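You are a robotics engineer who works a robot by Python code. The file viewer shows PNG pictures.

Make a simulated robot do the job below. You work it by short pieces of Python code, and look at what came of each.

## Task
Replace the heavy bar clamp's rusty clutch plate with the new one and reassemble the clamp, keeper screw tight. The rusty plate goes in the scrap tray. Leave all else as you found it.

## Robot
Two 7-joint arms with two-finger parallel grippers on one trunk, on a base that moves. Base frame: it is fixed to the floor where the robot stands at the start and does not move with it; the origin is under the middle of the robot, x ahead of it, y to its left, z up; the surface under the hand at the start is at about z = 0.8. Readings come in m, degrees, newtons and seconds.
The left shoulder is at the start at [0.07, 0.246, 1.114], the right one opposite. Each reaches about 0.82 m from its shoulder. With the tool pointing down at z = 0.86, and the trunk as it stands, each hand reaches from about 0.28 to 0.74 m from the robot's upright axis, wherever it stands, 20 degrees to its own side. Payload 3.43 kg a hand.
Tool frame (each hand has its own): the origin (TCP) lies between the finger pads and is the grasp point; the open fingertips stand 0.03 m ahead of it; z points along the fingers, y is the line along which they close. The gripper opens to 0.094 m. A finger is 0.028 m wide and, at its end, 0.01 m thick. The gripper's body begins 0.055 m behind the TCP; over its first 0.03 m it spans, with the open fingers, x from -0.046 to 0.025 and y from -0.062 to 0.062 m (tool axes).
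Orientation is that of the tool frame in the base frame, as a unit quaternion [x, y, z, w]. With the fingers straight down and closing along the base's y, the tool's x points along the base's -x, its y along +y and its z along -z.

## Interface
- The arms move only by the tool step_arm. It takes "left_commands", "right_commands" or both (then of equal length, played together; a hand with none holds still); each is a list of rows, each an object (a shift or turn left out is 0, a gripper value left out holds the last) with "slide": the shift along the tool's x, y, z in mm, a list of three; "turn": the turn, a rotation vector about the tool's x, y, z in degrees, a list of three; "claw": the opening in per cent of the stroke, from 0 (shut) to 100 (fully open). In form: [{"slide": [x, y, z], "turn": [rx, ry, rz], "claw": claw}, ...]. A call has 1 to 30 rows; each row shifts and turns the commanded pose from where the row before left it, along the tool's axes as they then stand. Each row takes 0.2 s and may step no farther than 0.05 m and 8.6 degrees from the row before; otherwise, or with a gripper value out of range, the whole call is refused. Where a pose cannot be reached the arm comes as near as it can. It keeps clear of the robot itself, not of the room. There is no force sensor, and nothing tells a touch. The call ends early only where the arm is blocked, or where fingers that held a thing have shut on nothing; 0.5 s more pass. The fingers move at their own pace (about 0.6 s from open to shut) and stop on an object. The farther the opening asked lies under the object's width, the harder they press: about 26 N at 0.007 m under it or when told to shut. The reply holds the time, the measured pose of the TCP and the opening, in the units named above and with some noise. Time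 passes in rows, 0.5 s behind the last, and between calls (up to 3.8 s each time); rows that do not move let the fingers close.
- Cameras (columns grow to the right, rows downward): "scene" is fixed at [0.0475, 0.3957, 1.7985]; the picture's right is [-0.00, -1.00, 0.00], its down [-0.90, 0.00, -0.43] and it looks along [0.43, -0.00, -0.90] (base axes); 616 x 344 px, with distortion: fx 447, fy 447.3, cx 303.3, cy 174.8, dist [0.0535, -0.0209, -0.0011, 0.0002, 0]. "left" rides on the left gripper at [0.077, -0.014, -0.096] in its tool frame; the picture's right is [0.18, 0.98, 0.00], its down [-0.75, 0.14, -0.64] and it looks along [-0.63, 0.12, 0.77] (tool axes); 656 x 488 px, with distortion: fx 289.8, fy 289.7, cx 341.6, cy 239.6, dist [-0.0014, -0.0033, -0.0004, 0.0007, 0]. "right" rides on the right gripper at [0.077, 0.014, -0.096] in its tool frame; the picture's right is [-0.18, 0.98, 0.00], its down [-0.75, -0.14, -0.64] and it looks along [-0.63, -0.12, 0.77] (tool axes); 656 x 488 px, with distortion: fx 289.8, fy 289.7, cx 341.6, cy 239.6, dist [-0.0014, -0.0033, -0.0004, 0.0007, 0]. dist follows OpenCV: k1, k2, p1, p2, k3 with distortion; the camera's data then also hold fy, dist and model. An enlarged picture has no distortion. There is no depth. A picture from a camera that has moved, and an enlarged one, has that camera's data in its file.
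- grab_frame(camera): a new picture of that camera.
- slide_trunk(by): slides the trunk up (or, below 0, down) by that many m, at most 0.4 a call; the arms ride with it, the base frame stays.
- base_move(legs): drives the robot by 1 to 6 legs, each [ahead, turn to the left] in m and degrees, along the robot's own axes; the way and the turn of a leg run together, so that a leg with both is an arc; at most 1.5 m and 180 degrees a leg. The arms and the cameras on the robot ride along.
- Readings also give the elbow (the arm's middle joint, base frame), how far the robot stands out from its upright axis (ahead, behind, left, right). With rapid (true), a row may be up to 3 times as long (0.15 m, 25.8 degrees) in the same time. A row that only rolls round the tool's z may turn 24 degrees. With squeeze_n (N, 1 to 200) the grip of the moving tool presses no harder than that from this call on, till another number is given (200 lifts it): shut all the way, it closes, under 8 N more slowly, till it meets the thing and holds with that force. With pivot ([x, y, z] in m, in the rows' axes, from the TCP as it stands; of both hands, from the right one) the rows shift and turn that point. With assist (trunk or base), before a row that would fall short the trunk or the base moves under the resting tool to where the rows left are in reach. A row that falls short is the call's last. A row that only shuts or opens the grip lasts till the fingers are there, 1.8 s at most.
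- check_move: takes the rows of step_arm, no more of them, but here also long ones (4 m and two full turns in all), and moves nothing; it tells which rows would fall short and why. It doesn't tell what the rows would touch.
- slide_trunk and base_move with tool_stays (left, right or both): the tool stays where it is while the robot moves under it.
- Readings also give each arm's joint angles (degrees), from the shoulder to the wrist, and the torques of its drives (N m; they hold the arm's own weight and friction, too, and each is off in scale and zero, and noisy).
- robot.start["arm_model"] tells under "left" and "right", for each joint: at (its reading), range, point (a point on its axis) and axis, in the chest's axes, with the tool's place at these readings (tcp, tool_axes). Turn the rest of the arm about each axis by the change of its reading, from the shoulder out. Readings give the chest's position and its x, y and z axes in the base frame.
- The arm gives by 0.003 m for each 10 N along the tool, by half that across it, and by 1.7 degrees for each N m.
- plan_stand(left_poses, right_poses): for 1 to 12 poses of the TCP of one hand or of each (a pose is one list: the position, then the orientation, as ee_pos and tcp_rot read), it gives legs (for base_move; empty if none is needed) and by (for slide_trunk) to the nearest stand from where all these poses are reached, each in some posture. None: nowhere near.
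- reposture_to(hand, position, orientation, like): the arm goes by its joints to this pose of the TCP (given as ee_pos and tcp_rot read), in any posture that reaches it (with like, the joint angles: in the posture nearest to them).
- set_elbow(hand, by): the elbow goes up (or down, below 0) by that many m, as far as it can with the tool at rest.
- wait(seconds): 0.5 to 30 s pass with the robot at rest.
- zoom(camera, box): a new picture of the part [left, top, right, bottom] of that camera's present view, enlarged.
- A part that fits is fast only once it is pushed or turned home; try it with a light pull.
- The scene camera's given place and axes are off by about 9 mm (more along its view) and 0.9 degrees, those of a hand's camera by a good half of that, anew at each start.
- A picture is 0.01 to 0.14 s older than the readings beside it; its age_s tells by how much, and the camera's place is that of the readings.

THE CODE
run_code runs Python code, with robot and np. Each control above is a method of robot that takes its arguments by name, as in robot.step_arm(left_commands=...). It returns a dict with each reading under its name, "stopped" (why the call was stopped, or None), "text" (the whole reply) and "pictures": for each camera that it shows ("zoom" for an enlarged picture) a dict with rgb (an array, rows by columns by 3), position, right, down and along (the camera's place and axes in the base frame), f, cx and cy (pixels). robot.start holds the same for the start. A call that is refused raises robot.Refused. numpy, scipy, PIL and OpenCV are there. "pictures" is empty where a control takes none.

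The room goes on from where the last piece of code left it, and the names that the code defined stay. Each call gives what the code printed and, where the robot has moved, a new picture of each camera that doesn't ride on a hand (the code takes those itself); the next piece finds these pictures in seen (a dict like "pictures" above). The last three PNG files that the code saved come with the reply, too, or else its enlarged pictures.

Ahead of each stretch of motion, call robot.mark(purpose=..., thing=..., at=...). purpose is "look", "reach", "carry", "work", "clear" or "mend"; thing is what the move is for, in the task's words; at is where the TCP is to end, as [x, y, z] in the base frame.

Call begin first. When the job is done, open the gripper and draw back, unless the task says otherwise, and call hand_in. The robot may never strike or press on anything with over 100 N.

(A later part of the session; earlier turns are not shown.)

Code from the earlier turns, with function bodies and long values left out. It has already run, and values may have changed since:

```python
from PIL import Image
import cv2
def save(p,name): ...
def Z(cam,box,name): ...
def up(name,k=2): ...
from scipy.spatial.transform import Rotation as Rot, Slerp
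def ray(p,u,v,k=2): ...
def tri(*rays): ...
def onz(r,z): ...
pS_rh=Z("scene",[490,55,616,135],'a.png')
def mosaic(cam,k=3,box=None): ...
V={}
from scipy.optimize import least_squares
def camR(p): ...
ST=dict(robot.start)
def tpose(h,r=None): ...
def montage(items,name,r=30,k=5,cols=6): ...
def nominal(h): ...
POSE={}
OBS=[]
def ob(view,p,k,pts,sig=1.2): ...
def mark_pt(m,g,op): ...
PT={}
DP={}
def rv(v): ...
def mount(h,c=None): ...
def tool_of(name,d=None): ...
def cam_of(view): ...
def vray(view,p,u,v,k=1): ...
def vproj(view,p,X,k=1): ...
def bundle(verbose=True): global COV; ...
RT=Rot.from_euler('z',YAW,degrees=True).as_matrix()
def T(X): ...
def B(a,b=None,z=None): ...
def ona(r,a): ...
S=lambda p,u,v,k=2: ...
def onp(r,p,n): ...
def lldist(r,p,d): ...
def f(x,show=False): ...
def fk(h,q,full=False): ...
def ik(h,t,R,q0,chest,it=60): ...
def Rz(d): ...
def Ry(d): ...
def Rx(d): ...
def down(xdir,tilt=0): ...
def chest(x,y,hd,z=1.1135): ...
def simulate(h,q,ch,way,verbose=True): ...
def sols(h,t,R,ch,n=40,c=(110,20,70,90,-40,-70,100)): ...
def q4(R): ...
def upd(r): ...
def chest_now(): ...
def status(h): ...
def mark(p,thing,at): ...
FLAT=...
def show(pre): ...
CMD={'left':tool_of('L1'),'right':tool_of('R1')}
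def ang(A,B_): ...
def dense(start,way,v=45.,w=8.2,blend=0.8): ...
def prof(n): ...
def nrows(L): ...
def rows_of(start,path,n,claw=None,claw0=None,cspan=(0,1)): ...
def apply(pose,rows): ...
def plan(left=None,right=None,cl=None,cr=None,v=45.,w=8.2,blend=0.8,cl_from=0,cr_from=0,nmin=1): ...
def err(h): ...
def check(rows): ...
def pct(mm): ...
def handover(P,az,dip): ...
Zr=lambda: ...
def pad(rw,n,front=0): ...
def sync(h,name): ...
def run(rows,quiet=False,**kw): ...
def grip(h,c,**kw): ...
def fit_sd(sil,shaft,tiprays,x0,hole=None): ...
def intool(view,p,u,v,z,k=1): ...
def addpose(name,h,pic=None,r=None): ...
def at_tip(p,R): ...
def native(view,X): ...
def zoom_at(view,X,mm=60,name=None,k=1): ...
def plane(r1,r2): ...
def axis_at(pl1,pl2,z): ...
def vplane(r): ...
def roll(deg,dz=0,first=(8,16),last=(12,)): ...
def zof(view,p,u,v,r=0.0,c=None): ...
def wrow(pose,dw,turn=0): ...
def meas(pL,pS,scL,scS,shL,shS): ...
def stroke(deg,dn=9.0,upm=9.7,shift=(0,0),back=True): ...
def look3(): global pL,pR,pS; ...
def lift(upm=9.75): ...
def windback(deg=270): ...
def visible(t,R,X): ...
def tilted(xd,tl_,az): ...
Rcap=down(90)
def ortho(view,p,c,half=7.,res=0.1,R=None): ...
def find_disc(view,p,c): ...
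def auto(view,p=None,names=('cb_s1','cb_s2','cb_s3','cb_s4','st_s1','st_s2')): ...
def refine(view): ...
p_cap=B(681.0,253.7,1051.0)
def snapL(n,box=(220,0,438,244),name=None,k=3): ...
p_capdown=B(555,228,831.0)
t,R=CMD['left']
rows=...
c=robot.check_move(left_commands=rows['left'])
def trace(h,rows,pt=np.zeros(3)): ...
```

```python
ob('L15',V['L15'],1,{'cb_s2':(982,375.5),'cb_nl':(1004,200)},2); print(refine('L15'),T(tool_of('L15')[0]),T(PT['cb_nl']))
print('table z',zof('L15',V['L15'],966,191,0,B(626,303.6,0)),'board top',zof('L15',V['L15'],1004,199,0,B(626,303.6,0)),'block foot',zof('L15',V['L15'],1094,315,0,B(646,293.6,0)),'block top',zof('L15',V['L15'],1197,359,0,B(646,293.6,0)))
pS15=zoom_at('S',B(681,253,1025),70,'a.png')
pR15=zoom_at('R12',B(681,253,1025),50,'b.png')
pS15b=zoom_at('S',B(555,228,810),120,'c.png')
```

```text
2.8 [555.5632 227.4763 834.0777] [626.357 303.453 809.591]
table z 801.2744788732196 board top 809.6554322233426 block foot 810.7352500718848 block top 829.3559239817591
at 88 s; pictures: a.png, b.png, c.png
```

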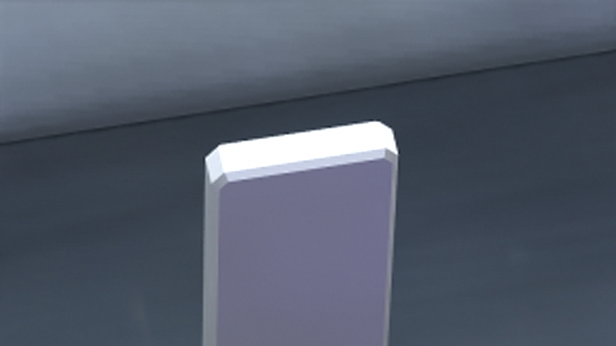

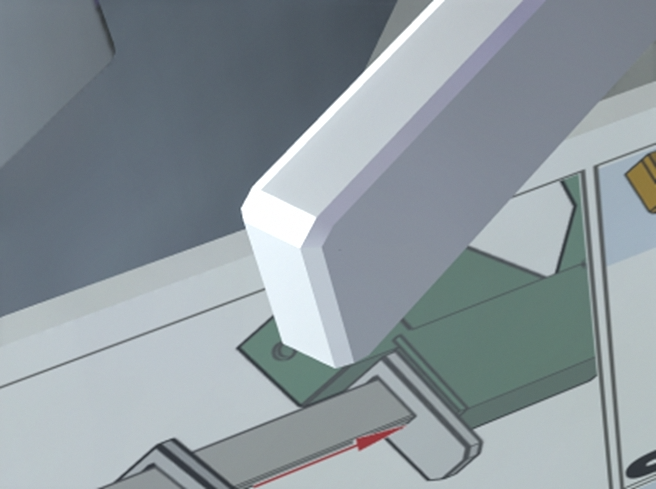

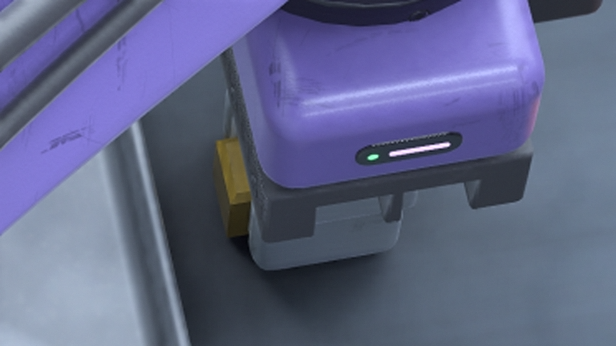

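```python
for n,a_,b_ in (('fl',(217,144),(283,341)),('fr',(378,121),(244,221)),('nr',(385,148),(301,247)),('nl',(226,172),(336,367))):
    X,e=tri(S(pS15,*a_,1),vray('R12',pR15,*b_)); print(n,T(X).round(2),e.round(2))
    ob('S',pS15,1,{'bar_'+n:a_},1.5); ob('R12',pR15,1,{'bar_'+n:b_},1.5)
t_,R_=tool_of('L15')
pS15c=zoom_at('S',t_-R_[:,2]*0.09,220,'a.png',2)
pR15c=robot.grab_frame(camera='right')['pictures']['right']; save(pR15c,'b.png')
```

```text
fl [ 683.56  264.91 1029.75] [0.05 0.05]
fr [ 683.36  243.36 1029.84] [0.04 0.04]
nr [ 679.08  243.28 1029.72] [0.1 0.1]
nl [ 679.03  264.57 1029.83] [0.09 0.09]
at 88 s; pictures: a.png, b.png
```

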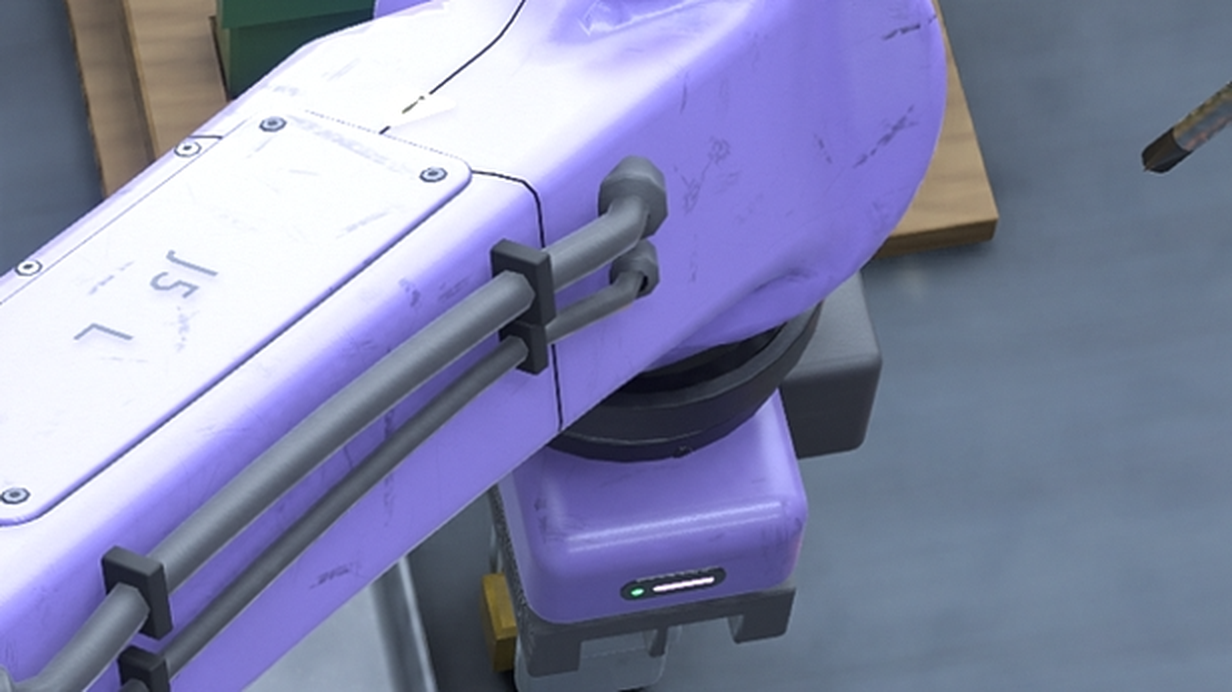

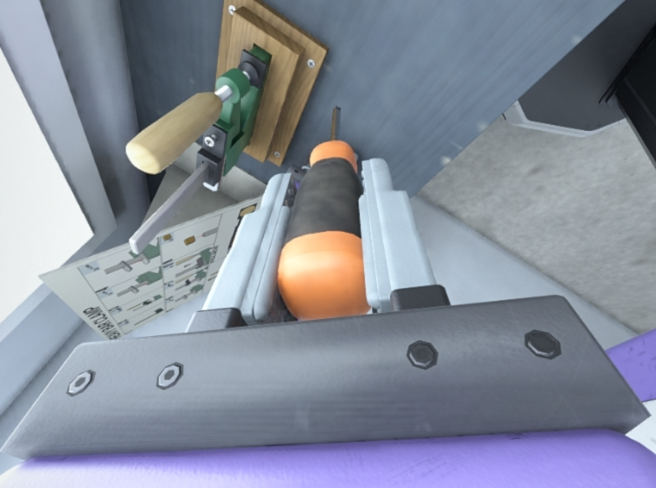

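```python
def toolray(name,r): t_,R_=tool_of(name); return R_.T@(r[0]-t_),R_.T@r[1]
for uv in [(863,449),(883,360),(857,268)]:
    r_=toolray('L15',S(pS15c,*uv)); print([ (onp(r_,np.array([0,y,0]),np.array([0,1.,0]))*1e3).round(1) for y in ((-.02,-.015,-.01) if uv[1]>300 else (.01,.015,.02))])
for uv in [(785,634),(806,520)]:
    r_=toolray('L15',S(pS15c,*uv)); print((onp(r_,np.array([0,-.048,0]),np.array([0,1.,0]))*1e3).round(1))
for uv in [(681,10),(641,70)]:
    r_=toolray('R0',S(pS_rh,*uv)); print((onp(r_,np.array([-.046,0,0]),np.array([1,0.,0]))*1e3).round(1))
```

```text
[array([-42.7, -20. , -71.1]), array([-45.1, -15. , -60.2]), array([-47.5, -10. , -49.3])]
[array([ -42.4,  -20. , -106.6]), array([-44.8, -15. , -96.2]), array([-47.1, -10. , -85.8])]
[array([-47.3,  10. , -84.1]), array([-49.6,  15. , -74.2]), array([-51.9,  20. , -64.2])]
[-22.9 -48.  -58.2]
[ -21.9  -48.  -106.7]
[-46.   14.6 -92.6]
[-46.   14.  -75.7]
at 88 s; pictures: none, as the robot has not moved
```

```python
CAP_DOWN=tool_of('L15')
def tips(a,b,z,th,xd=90):
    R=down(xd,th); return (B(a,b,z)-R[:,2]*0.03,R)
t,R=CMD['left']
KG=tips(681.2,258,915.2,35)
mark('clear','end cap',t+[0,0,.04])
run({'left':[dict(wrow(CMD['left'],[0,0,2.5]),claw=pct(34)),{'claw':pct(34)}]},quiet=True)
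rows=plan(left=[(B(556,232,872),R,25),tips(625,296,935,28),tips(681.2,296,932,35)+(22,),tips(681.2,266,919,35)+(14,),KG+(4,)],blend=1.2)
c=robot.check_move(left_commands=rows['left']); print(len(rows['left']),c['text']); trace('left',rows,np.array([-.014,.017,.03]))
if 'every row' in c['text']:
    mark('reach','keeper',KG[0])
    run(rows)
    snapL('L16',box=(170,0,520,320),name='a.png')
    pR16=zoom_at('R12',B(681,245,915),90,'b.png')
```

```text
14 every row is in reach
[[572, 215, 813], [574, 218, 833], [585, 229, 859], [605, 248, 887], [624, 266, 916], [644, 281, 938], [666, 284, 941], [686, 284, 940], [698, 278, 937], [698, 266, 932], [698, 256, 927], [698, 251, 925], [698, 248, 924], [698, 247, 923]]
left T [680.7 274.9 939.5] x [ 0.006  0.82  -0.572] z [ 0.    -0.572 -0.82 ] open 34.3 q [89.0, 17.0, 88.2, 56.6, -26.7, -95.4, -50.5] tq [19.75, -0.11, 7.43, 0.03, 0.42, 0.44, -0.03]
   err mm [-0.53 -0.29 -0.27] deg [ 0.09 -0.22 -0.29] t 92.3 chest z 1.115
L16 ['cb_s1', 'cb_s3', 'cb_s4'] 1.7 TCP [681.55 275.45 939.69] err [ 0.35  0.25 -0.08] [ 0.16 -0.22 -0.25]
at 92 s; pictures: scene, a.png, b.png
```

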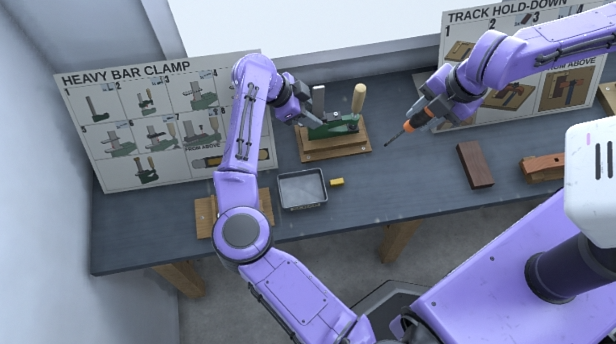

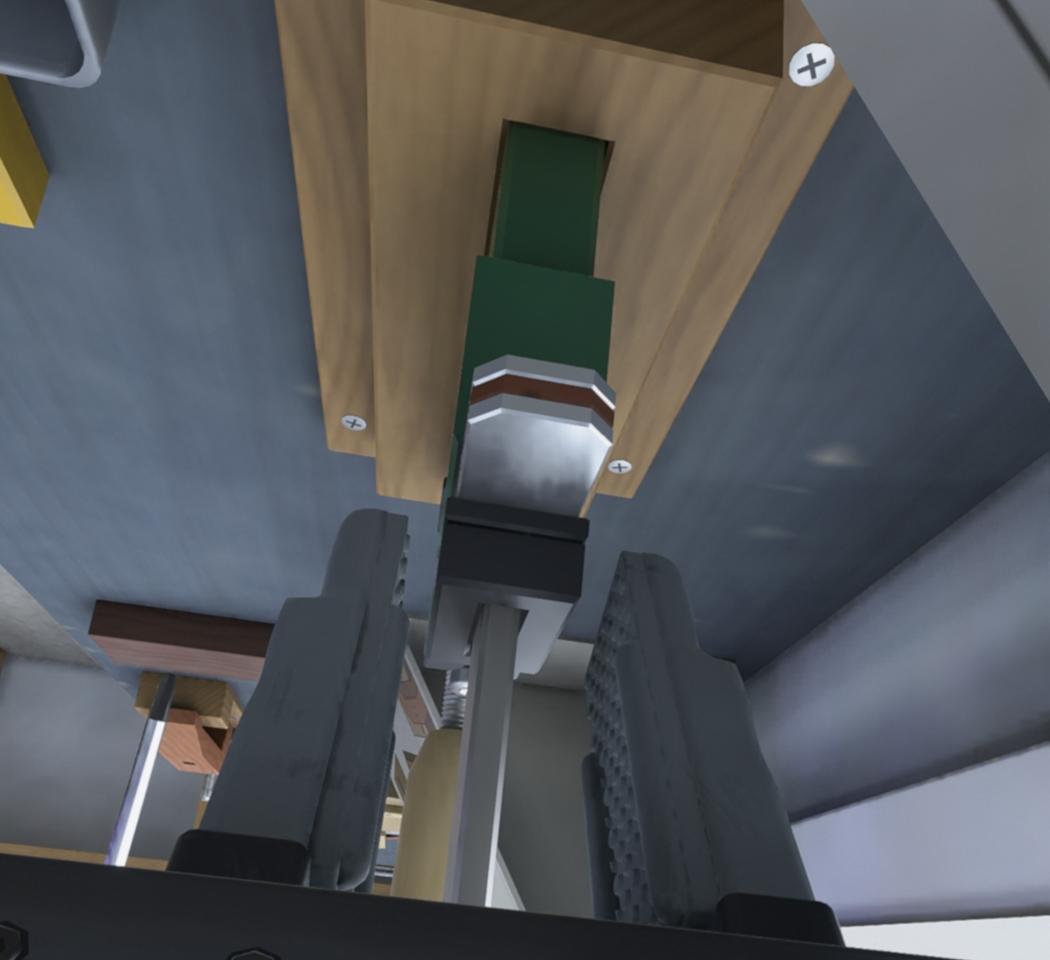

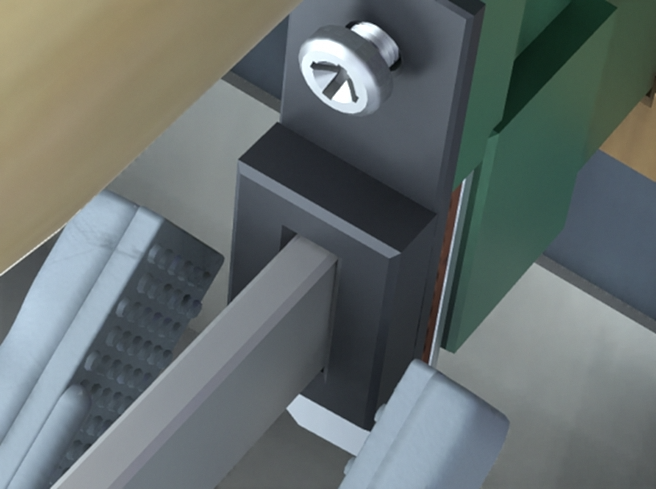

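```python
pL16p=zoom_at('L16',B(681,298,902),40)
run({'left':[{'claw':0}]},quiet=True)
snapL('L17',box=(220,0,500,244)); print(ST['left_opening'])
pR17=zoom_at('R12',B(681,225,912),70); pS17=zoom_at('S',B(681,245,912),125)
t,R=CMD['left']
mark('carry','keeper',t+[0,0,.008])
run(plan(left=[(t+[0,0,.008],R,2.5)]))
snapL('L18',box=(220,0,500,244))
pR18=zoom_at('R12',B(681,225,912),70); pS18=zoom_at('S',B(681,245,912),125)
def side(ps,name):
    ims=[p['rgb'] if isinstance(p,dict) else p for p in ps]; H=max(i.shape[0] for i in ims)
    Image.fromarray(np.hstack([np.pad(i,((0,H-i.shape[0]),(0,0),(0,0))) for i in ims])).save(name)
side([pR17,pR18],'a.png'); side([pS17,pS18],'b.png'); save(pL16p,'c.png')
```

```text
L17 ['cb_s1', 'cb_s4'] 1.3 TCP [681.71 275.29 938.93] err [ 0.51  0.08 -0.85] [-0.38  0.01 -0.21]
0.0226
left T [680.  274.3 945.8] x [ 0.003  0.816 -0.578] z [-0.001 -0.578 -0.816] open 22.6 q [89.6, 17.2, 88.3, 56.7, -25.6, -96.0, -50.1] tq [20.85, 0.46, 7.23, 0.42, 0.42, 0.52, 0.04]
   err mm [-1.16 -0.88 -1.97] deg [-0.33 -0.05 -0.16] t 94.4 chest z 1.1151
L18 ['cb_s1', 'cb_s3', 'cb_s4'] 3.0 TCP [681.07 275.47 946.58] err [-0.13  0.27 -1.2 ] [-0.32 -0.09 -0.17]
at 94 s; pictures: scene, a.png, b.png, c.png
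```

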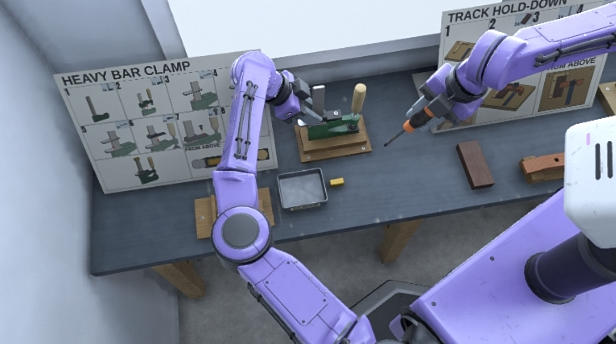

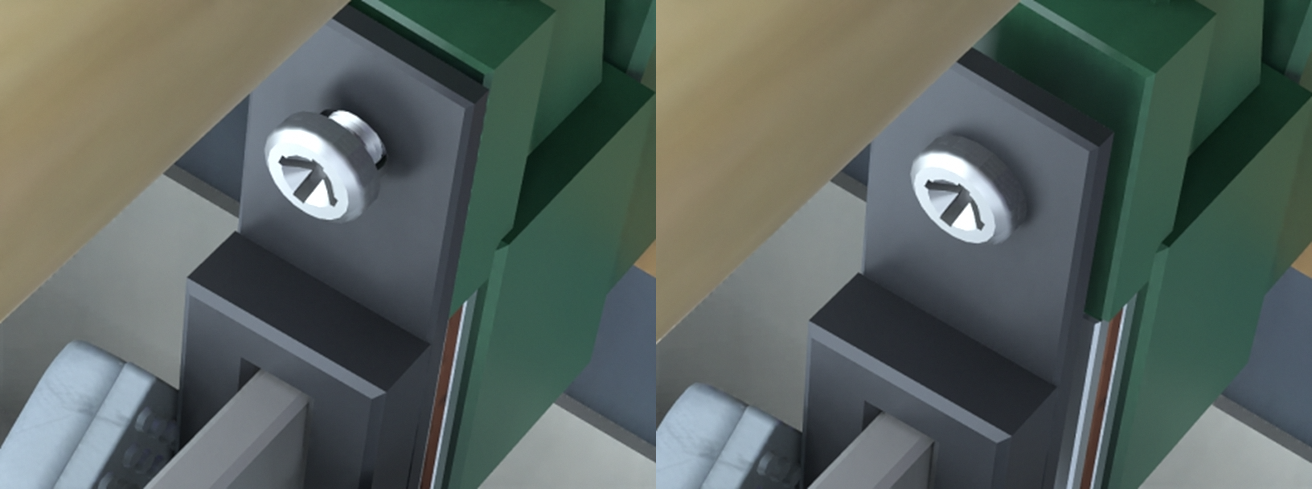

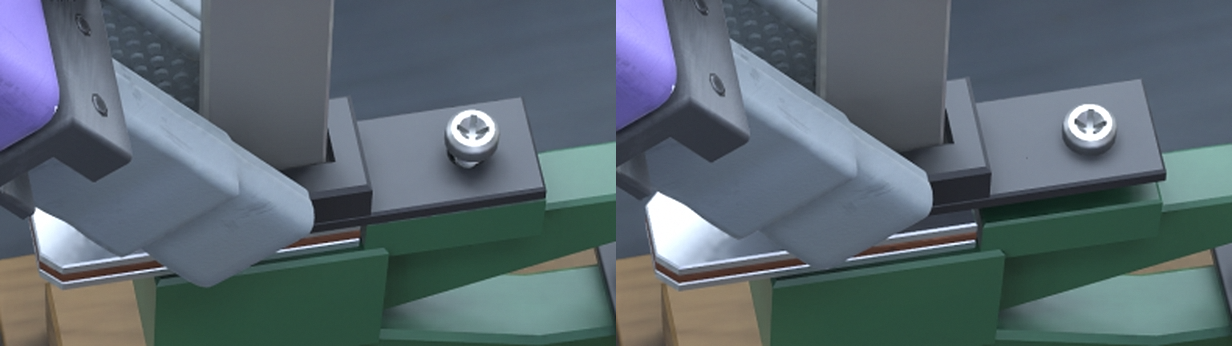

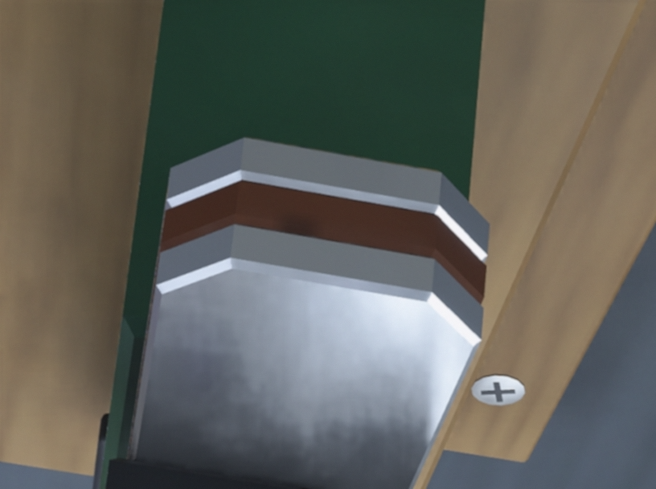

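```python
print([zof('L16',pL16p,u,v,0,B(675.2,300.3,0)).round(2) for u,v in [(245,138),(240,181),(235,225),(232,258)]],zof('L16',pL16p,233,268,0,B(675.3,299.9,0)))
show(('r1','r2','np','st_'))
KEEP_ON=tool_of('L17')
t,R=CMD['left']
KD=(B(562,275.2+269,848.6),R)
rows=plan(left=[(t+B(0,0,130),R,24),(t+B(-40,25,140),R,35),(KD[0]+B(0,-40,90),R),(KD[0]+B(0,0,22),R,35),(KD[0]+B(0,0,4),R,9),(KD[0],R,2.5)],blend=0.8)
c=robot.check_move(left_commands=rows['left']); print(len(rows['left']),c['text']); trace('left',rows)
```

```text
[np.float64(897.39), np.float64(900.41), np.float64(903.46), np.float64(905.71)] 906.0858351938015
st_s1 [525.8 558.4 806.3]; st_s2 [555.9 463.5 806.1]; np_fr [526.3 455.3 818.7]; np_nr [506.4 455.1 818.6]; np_nl [506.2 516.1 818.7]; np_fl [526.3 516.3 818.7]; st_nl [476.  573.2 805.8]; st_fl [575.4 573.4 806. ]; st_nr [476.2 393.9 805.9]; st_fr [575.4 393.9 805.9]; r2_n [476.2 528.5 815.1]; r2_f [575.6 528.9 815.3]; r1_n [476.2 493.6 815.1]; r1_f [575.3 493.7 815.2]; 
21 every row is in reach
[[681, 275, 957], [681, 275, 975], [681, 275, 998], [681, 275, 1021], [681, 275, 1044], [681, 275, 1067], [666, 284, 1081], [641, 304, 1083], [627, 336, 1061], [614, 369, 1037], [601, 402, 1013], [589, 436, 989], [576, 469, 965], [564, 500, 940], [562, 520, 912], [562, 537, 883], [562, 544, 866], [562, 544, 857], [562, 544, 851], [562, 544, 850], [562, 544, 849]]
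at 94 s; pictures: scene
```

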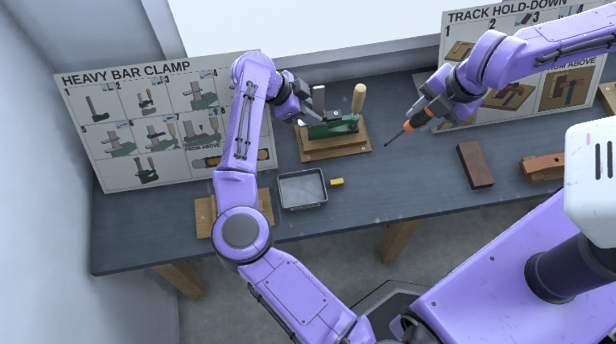

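```python
KD=(B(562,275.2+269,848.6),R)
rows=plan(left=[(t+B(0,0,143),R,24),(t+B(-35,20,150),R,30),(KD[0]+B(0,-40,90),R),(KD[0]+B(0,0,26),R,35),(KD[0]+B(0,0,4),R,9),(KD[0],R,2.5)],blend=0.7)
c=robot.check_move(left_commands=rows['left']); print(len(rows['left']),c['text'])
if 'every row' in c['text']:
    mark('carry','keeper',KD[0])
    run(rows)
    snapL('L19',box=(110,0,546,320),name='a.png')
    pS19=zoom_at('S',B(545,500,815),150,'b.png')
    pS19c=zoom_at('S',B(681,250,905),125); pR19=zoom_at('R12',B(681,240,905),80); side([pS19c,pR19],'c.png')
```

```text
22 every row is in reach
left T [561.2 544.8 849.3] x [ 0.005  0.814 -0.581] z [ 0.001 -0.581 -0.814] open 22.6 q [78.2, 39.3, 91.9, 44.1, -22.0, -113.2, -75.2] tq [16.6, 0.61, 4.72, 1.02, 0.19, 0.1, 0.04]
   err mm [-0.83  0.56  0.7 ] deg [-0.53 -0.21 -0.18] t 99.0 chest z 1.1147
L19 ['st_s1'] 4.6 TCP [562.99 544.55 849.38] err [0.99 0.35 0.78] [-0.52 -0.22 -0.02]
at 99 s; pictures: scene, a.png, b.png, c.png
```

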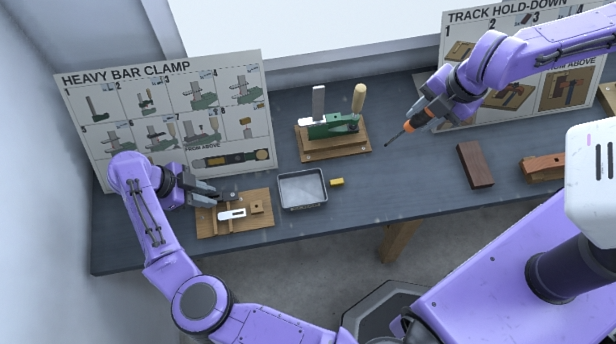

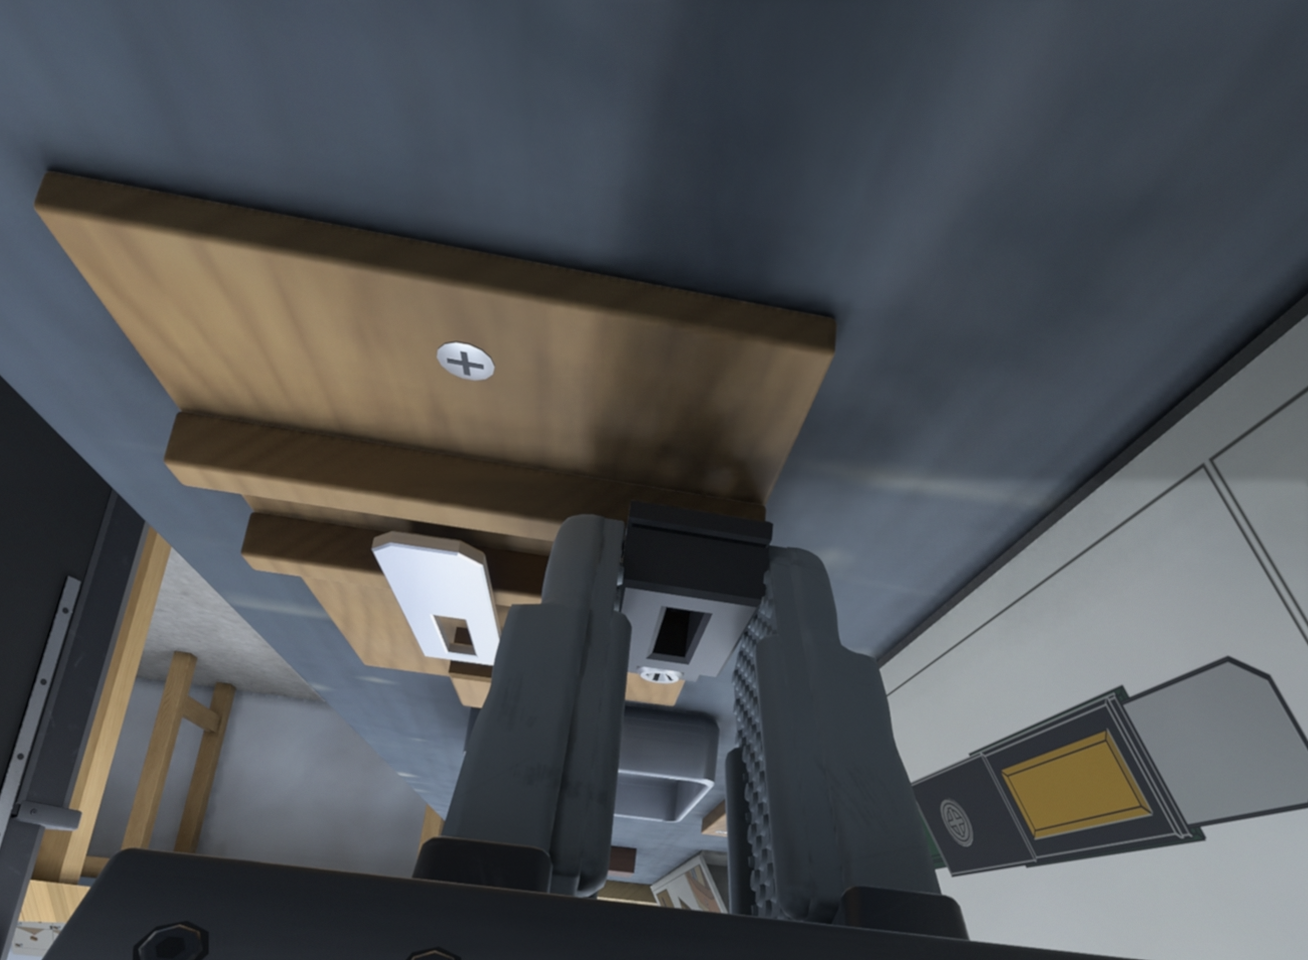

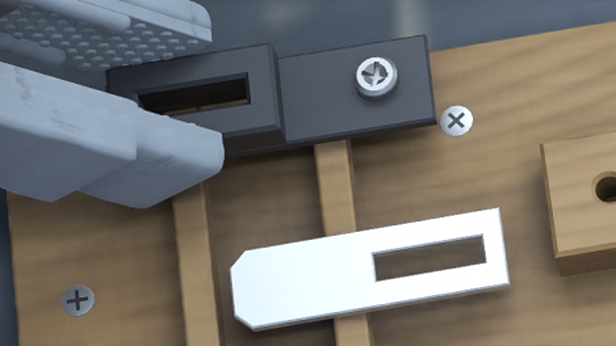

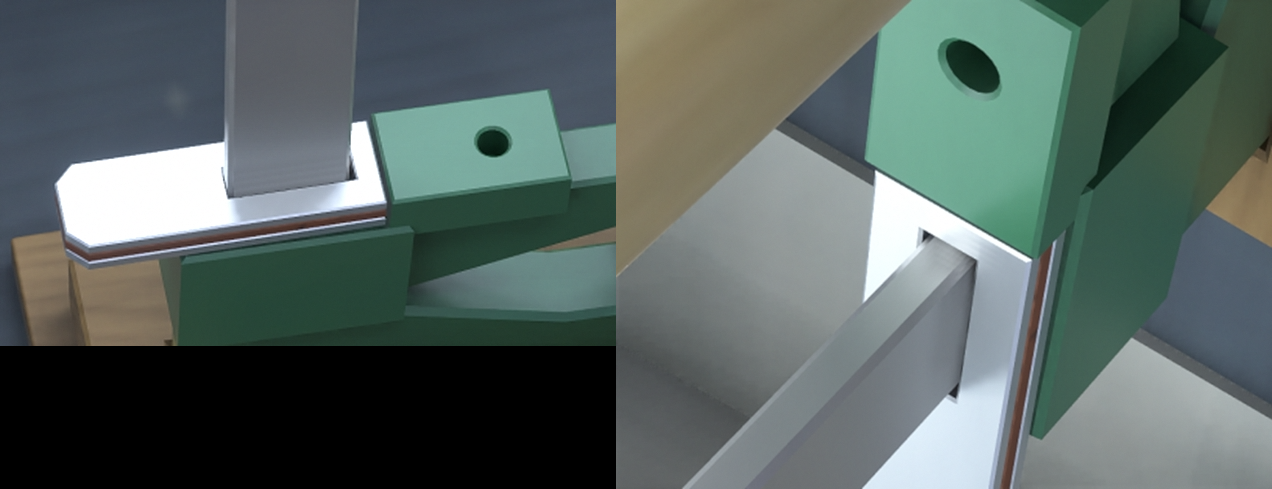

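```python
ob('L19',V['L19'],1,{'st_nl':(35,208),'st_fl':(835,352)},2); print(refine('L19'),T(tool_of('L19')[0]))
KEEP_DOWN=tool_of('L19'); KEEP_DOWN_CMD=CMD['left']
HOLE=tri(S(pS19c,493,141,1),vray('R12',pR19,970-616,68)); print('hole',T(HOLE[0]),HOLE[1])
t,R=CMD['left']
zc=903.2+0.7-(299-296.2)*np.tan(np.radians(10))
PG=tips(681.2,299.3,zc+0.6,10)
mark('clear','keeper',t+[0,0,.04])
run({'left':[{'claw':pct(29)}]},quiet=True)
rows=plan(left=[(t+B(0,6,32),R,18),tips(600,420,925,22),tips(678,325,935,11)+(35,),tips(681.2,305,912,10)+(14,),PG+(3.5,)],blend=1.2)
c=robot.check_move(left_commands=rows['left']); print(len(rows['left']),c['text']); trace('left',rows,np.array([-.046,0,-.06]))
if 'every row' in c['text']:
    mark('reach','top clutch plate',PG[0])
    run(rows)
    snapL('L20',box=(220,0,500,244),name='a.png')
    pL20=zoom_at('L20',B(681,298,903),50,'b.png',2)
    pS20=zoom_at('S',B(675,290,905),70); pR20=zoom_at('R12',B(675,290,903),55); side([pS20,pR20],'c.png')
```

```text
6.8 [562.9947 544.8543 849.593 ]
hole [681.0648 210.9102 904.7148] [0.0481 0.0481]
16 every row is in reach
[[562, 542, 931], [562, 544, 944], [566, 532, 963], [577, 495, 983], [588, 454, 1004], [600, 416, 1021], [619, 384, 1027], [639, 354, 1029], [659, 324, 1031], [675, 299, 1030], [679, 287, 1021], [681, 278, 1012], [681, 274, 1007], [681, 272, 1004], [681, 270, 1002], [681, 270, 1001]]
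left T [681.9 305.2 932. ] x [ 0.002  0.985 -0.173] z [ 0.002 -0.173 -0.985] open 29.4 q [95.7, 14.0, 81.5, 60.2, -41.5, -99.9, -39.4] tq [20.44, 0.16, 7.11, -0.95, 0.02, 0.15, 0.02]
   err mm [ 0.73  0.66 -1.55] deg [ 0.04 -0.15 -0.08] t 103.4 chest z 1.1099
L20 ['cb_s2', 'cb_s3'] 1.5 TCP [681.64 304.03 932.83] err [ 0.44 -0.48 -0.72] [ 0.02 -0.1  -0.01]
at 103 s; pictures: scene, a.png, b.png, c.png
```

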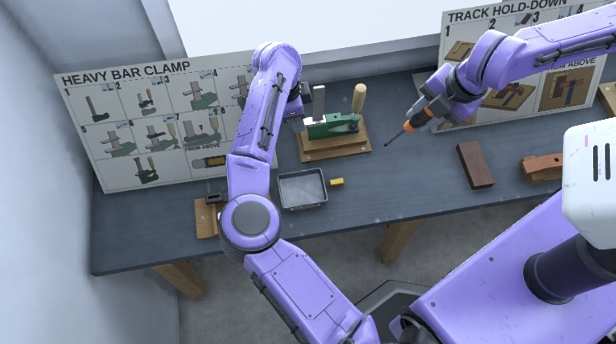

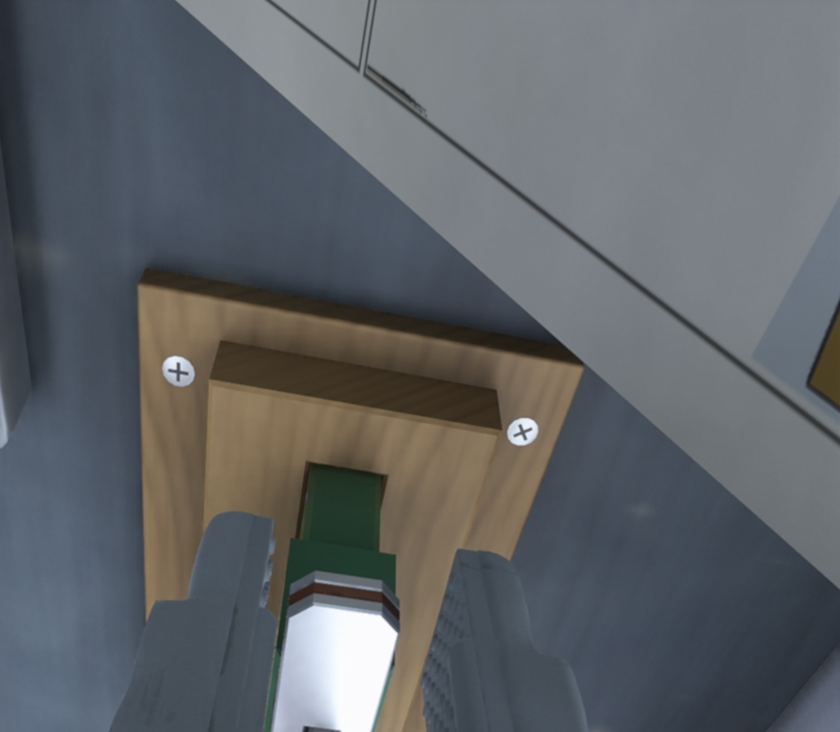

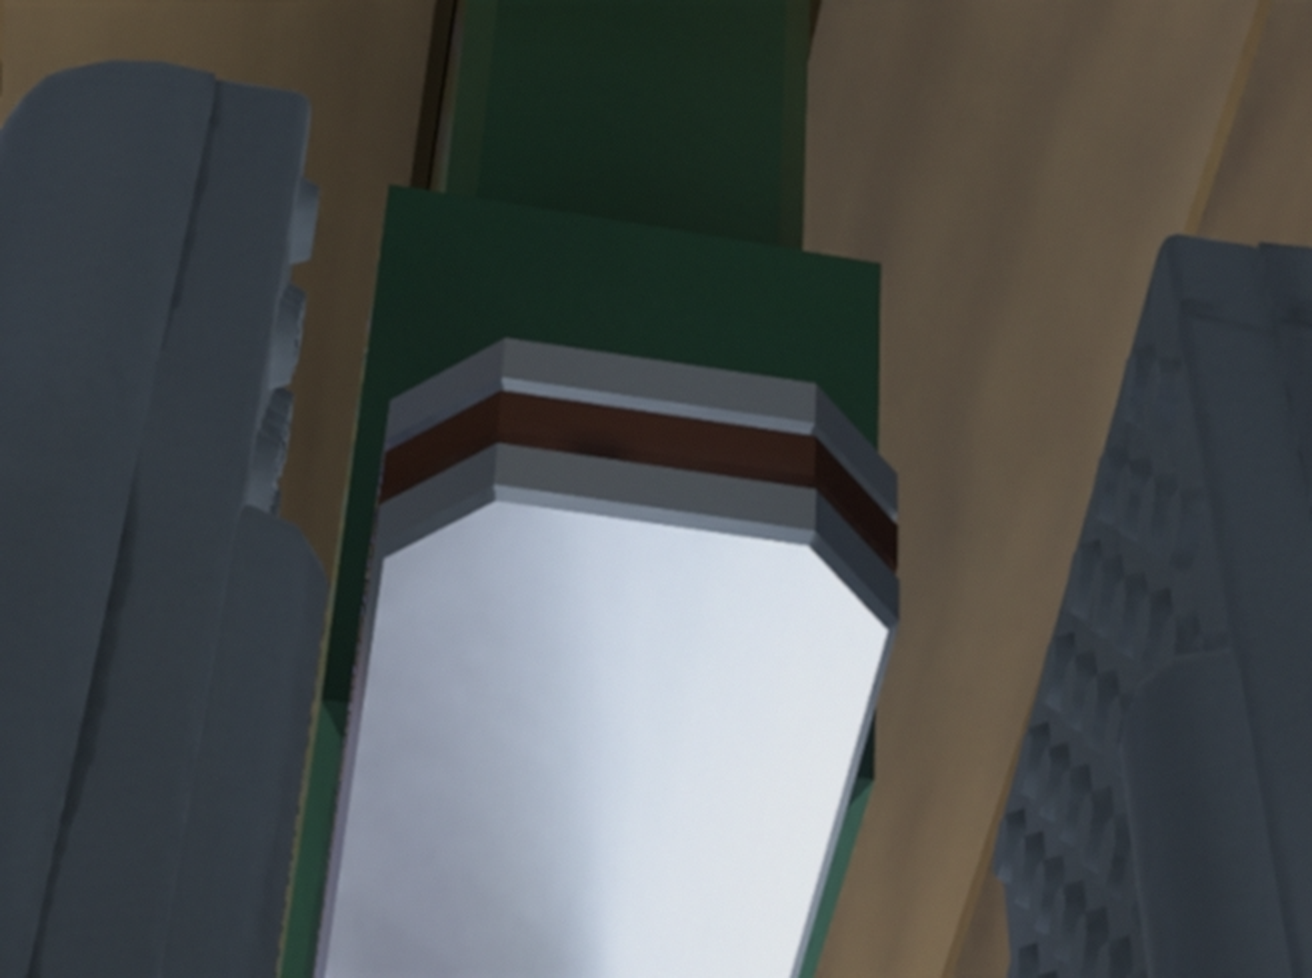

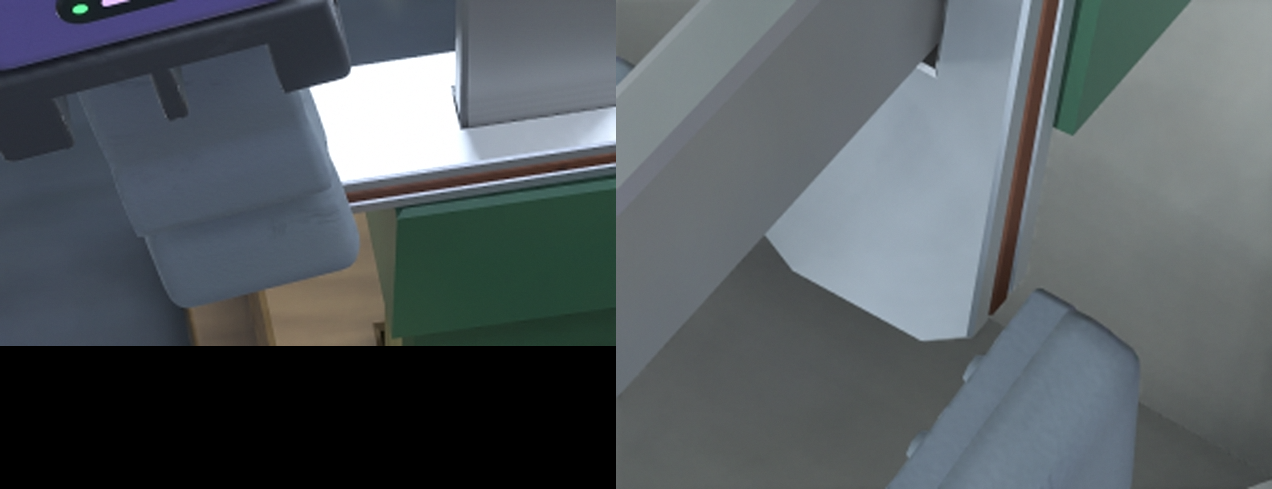

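```python
V['R20']=mosaic('right',box=(110,0,328,320)); addpose('R20','right',V['R20']); print(auto('R20')); save(V['R20'],'a.png')
ob('L20',pL20,2,{'q_nl':(379,504),'q_en':(497,443),'q_ef':(815,488),'q_fl':(898,573),'q1_en':(506,338),'q1_ef':(816,382),'q1_nl':(390,401),'q2_nl':(385,453),'@L20:f-+':(311,92),'@L20:f++':(1163,232),'jaw_bnl':(388,185),'jaw_bfl':(881,264),'qt_en':(498,501),'qt_ef':(811,545),'qt_nl':(384,557)},3)
ob('L20',V['L20'],1,{'cb_nl':(138,283),'cblk_nl':(208,379),'cblk_fl':(501,430)},1.5)
ob('L16',pL16p,1,{'q_nl':(160,250),'q_en':(235,225),'q_ef':(434,257),'q_fl':(484,303),'q1_en':(245,138),'q1_ef':(441,171),'q1_nl':(171,167),'q2_nl':(165,209)},2)
ob('L16',V['L16'],1,{'jaw_bnl':(476,256),'jaw_bfl':(615,281)},1.5)
ob('R20',pR20,1,{'q_nl':(990-616,317),'q2_nl':(1007-616,300),'@L20:f--':(1039-616,287),'qt_en':(921-616,340),'qt_ef':(793-616,270),'qt_nl':(966-616,337)},2)
bundle(); show(('q','bar'))
t_,R_=tool_of('L20'); print(T(t_),T(tool_of('R20')[0]-tool_of('R12')[0]))
for n in ('q_nl','q_fl','q_en','q_ef'): print(n,R_.T@(PT[n]-t_)*1e3)
```

```text
['cb_s1', 'cb_s2']
cost 141.2 dof 590 bad [('L2', '@L2:f+-', np.float64(2.7))]
left [ 2.58  0.31 -6.25  0.22 -0.21  0.41] +- [0.07 0.17 0.25 0.03 0.03 0.03]
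right [ 3.7   0.37 11.   -0.12  0.33 -0.5 ] +- [0.07 0.16 0.24 0.03 0.03 0.03]
scene [-0.82  6.8   0.22  0.59 -1.09 -1.01] +- [0.66 0.65 0.71 0.04 0.04 0.03]
g [ 13.76  29.86   0.81  24.45 -64.38  21.61  39.44]
bar_fl [ 683.5  264.9 1029.6]; bar_fr [ 683.3  243.4 1029.7]; bar_nr [ 679.1  243.3 1029.6]; bar_nl [ 679.   264.6 1029.7]; q_nl [670.5 295.9 903.2]; q_en [674.6 300.3 903.8]; q_ef [686.6 300.3 903.6]; q_fl [690.5 296.6 903.5]; q1_en [674.5 300.2 897.6]; q1_ef [686.5 300.4 897.6]; q1_nl [670.5 295.7 897.1]; q2_nl [670.5 296.2 900.6]; qt_en [674.8 299.7 906.2]; qt_ef [686.5 299.8 906.2]; qt_nl [670.9 296.  906.2]; 
[681.4993 304.0033 932.4453] [ 0.3697  0.1749 -0.27  ]
q_nl [ -2.8627 -11.0344  30.1682]
q_fl [-2.2678  8.9956 29.7846]
q_en [ 1.3608 -6.9887 28.8768]
q_ef [ 1.3697  5.0215 29.066 ]
at 103 s; pictures: a.png
```

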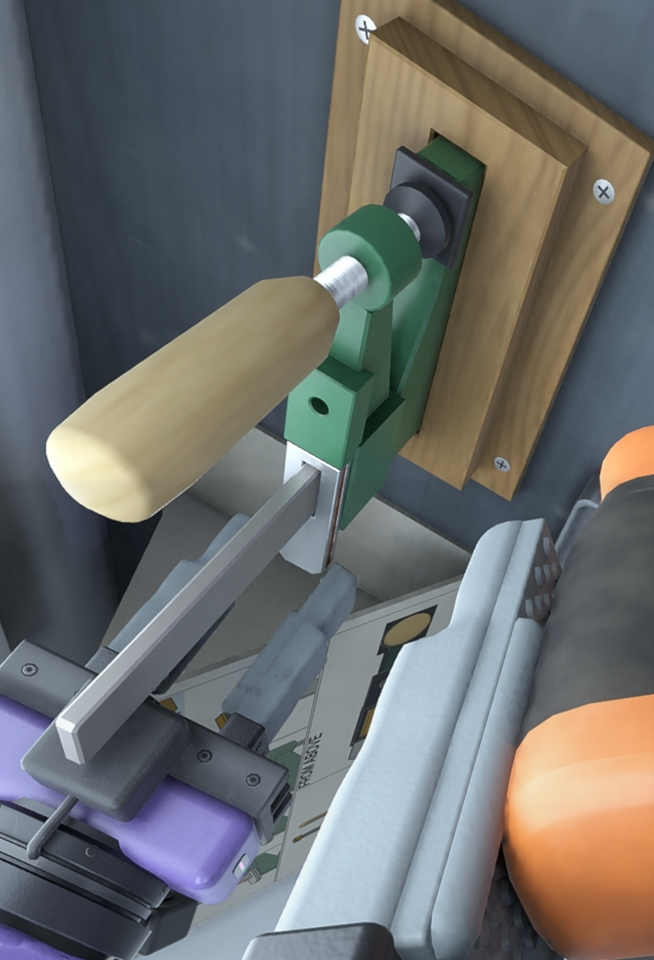

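```python
run({'left':[wrow(CMD['left'],[-0.4,0,0.85]),{'claw':0}]},squeeze_n=16)
snapL('L21',box=(220,82,438,244)); pL21=zoom_at('L21',B(681,285,903),60)
t,R=CMD['left']
mark('carry','top clutch plate',t+[0,0,.005])
run(plan(left=[(t+[0,0,.005],R,2.5)]))
snapL('L22',box=(220,82,438,320)); pL22=zoom_at('L21',B(681,285,903),60); side([pL21,pL22],'a.png')
pS22=zoom_at('S',B(681,260,905),110); pR22=zoom_at('R20',B(681,260,905),80); side([pS22,pR22],'b.png')
```

```text
left T [681.3 304.9 933.6] x [ 0.002  0.985 -0.173] z [ 0.002 -0.173 -0.985] open 19.0 q [95.8, 14.1, 81.5, 60.3, -41.5, -100.0, -39.4] tq [20.42, 1.31, 7.03, -0.57, 0.05, 0.27, 0.04]
   err mm [ 0.46  0.39 -0.8 ] deg [ 0.04 -0.15 -0.08] t 104.4 chest z 1.1099
L21 ['cb_s2', 'cb_s3'] 0.9 TCP [681.07 304.37 933.43] err [ 0.27 -0.14 -0.97] [ 0.08 -0.11 -0.  ]
left T [681.  304.3 938.3] x [ 0.002  0.985 -0.173] z [ 0.002 -0.173 -0.985] open 19.0 q [95.1, 14.0, 83.4, 59.9, -42.1, -101.6, -38.5] tq [20.61, 0.13, 7.03, -0.91, 0.11, 0.23, 0.02]
   err mm [ 0.25 -0.18 -1.1 ] deg [ 0.04 -0.15 -0.08] t 105.5 chest z 1.1125
L22 ['cb_s2', 'cb_s3'] 0.9 TCP [681.49 304.34 938.46] err [ 0.69 -0.17 -0.94] [ 0.07 -0.09 -0.02]
at 106 s; pictures: scene, a.png, b.png
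```

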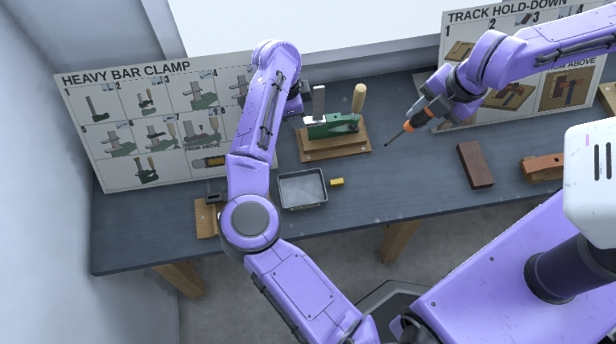

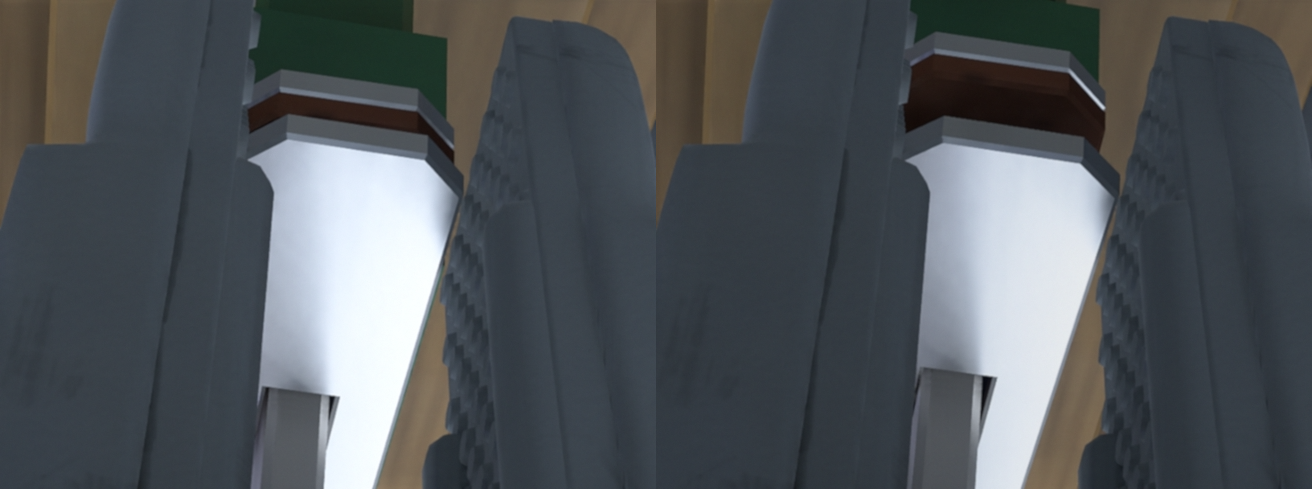

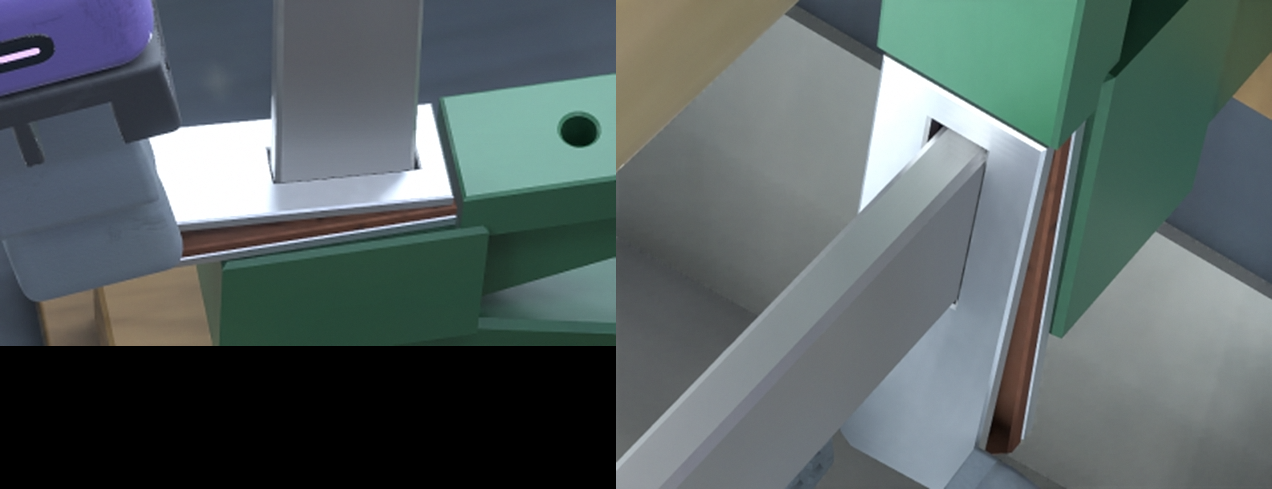

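```python
pa=zoom_at('L22',B(688,291,909),28); pb=zoom_at('L22',B(681,257,908),36); side([pa,pb],'a.png')
pc=zoom_at('R20',B(671,290,907),32); pd=zoom_at('R20',B(678,245,906),36); side([pc,pd],'b.png')
```

```text
at 106 s; pictures: a.png, b.png
```

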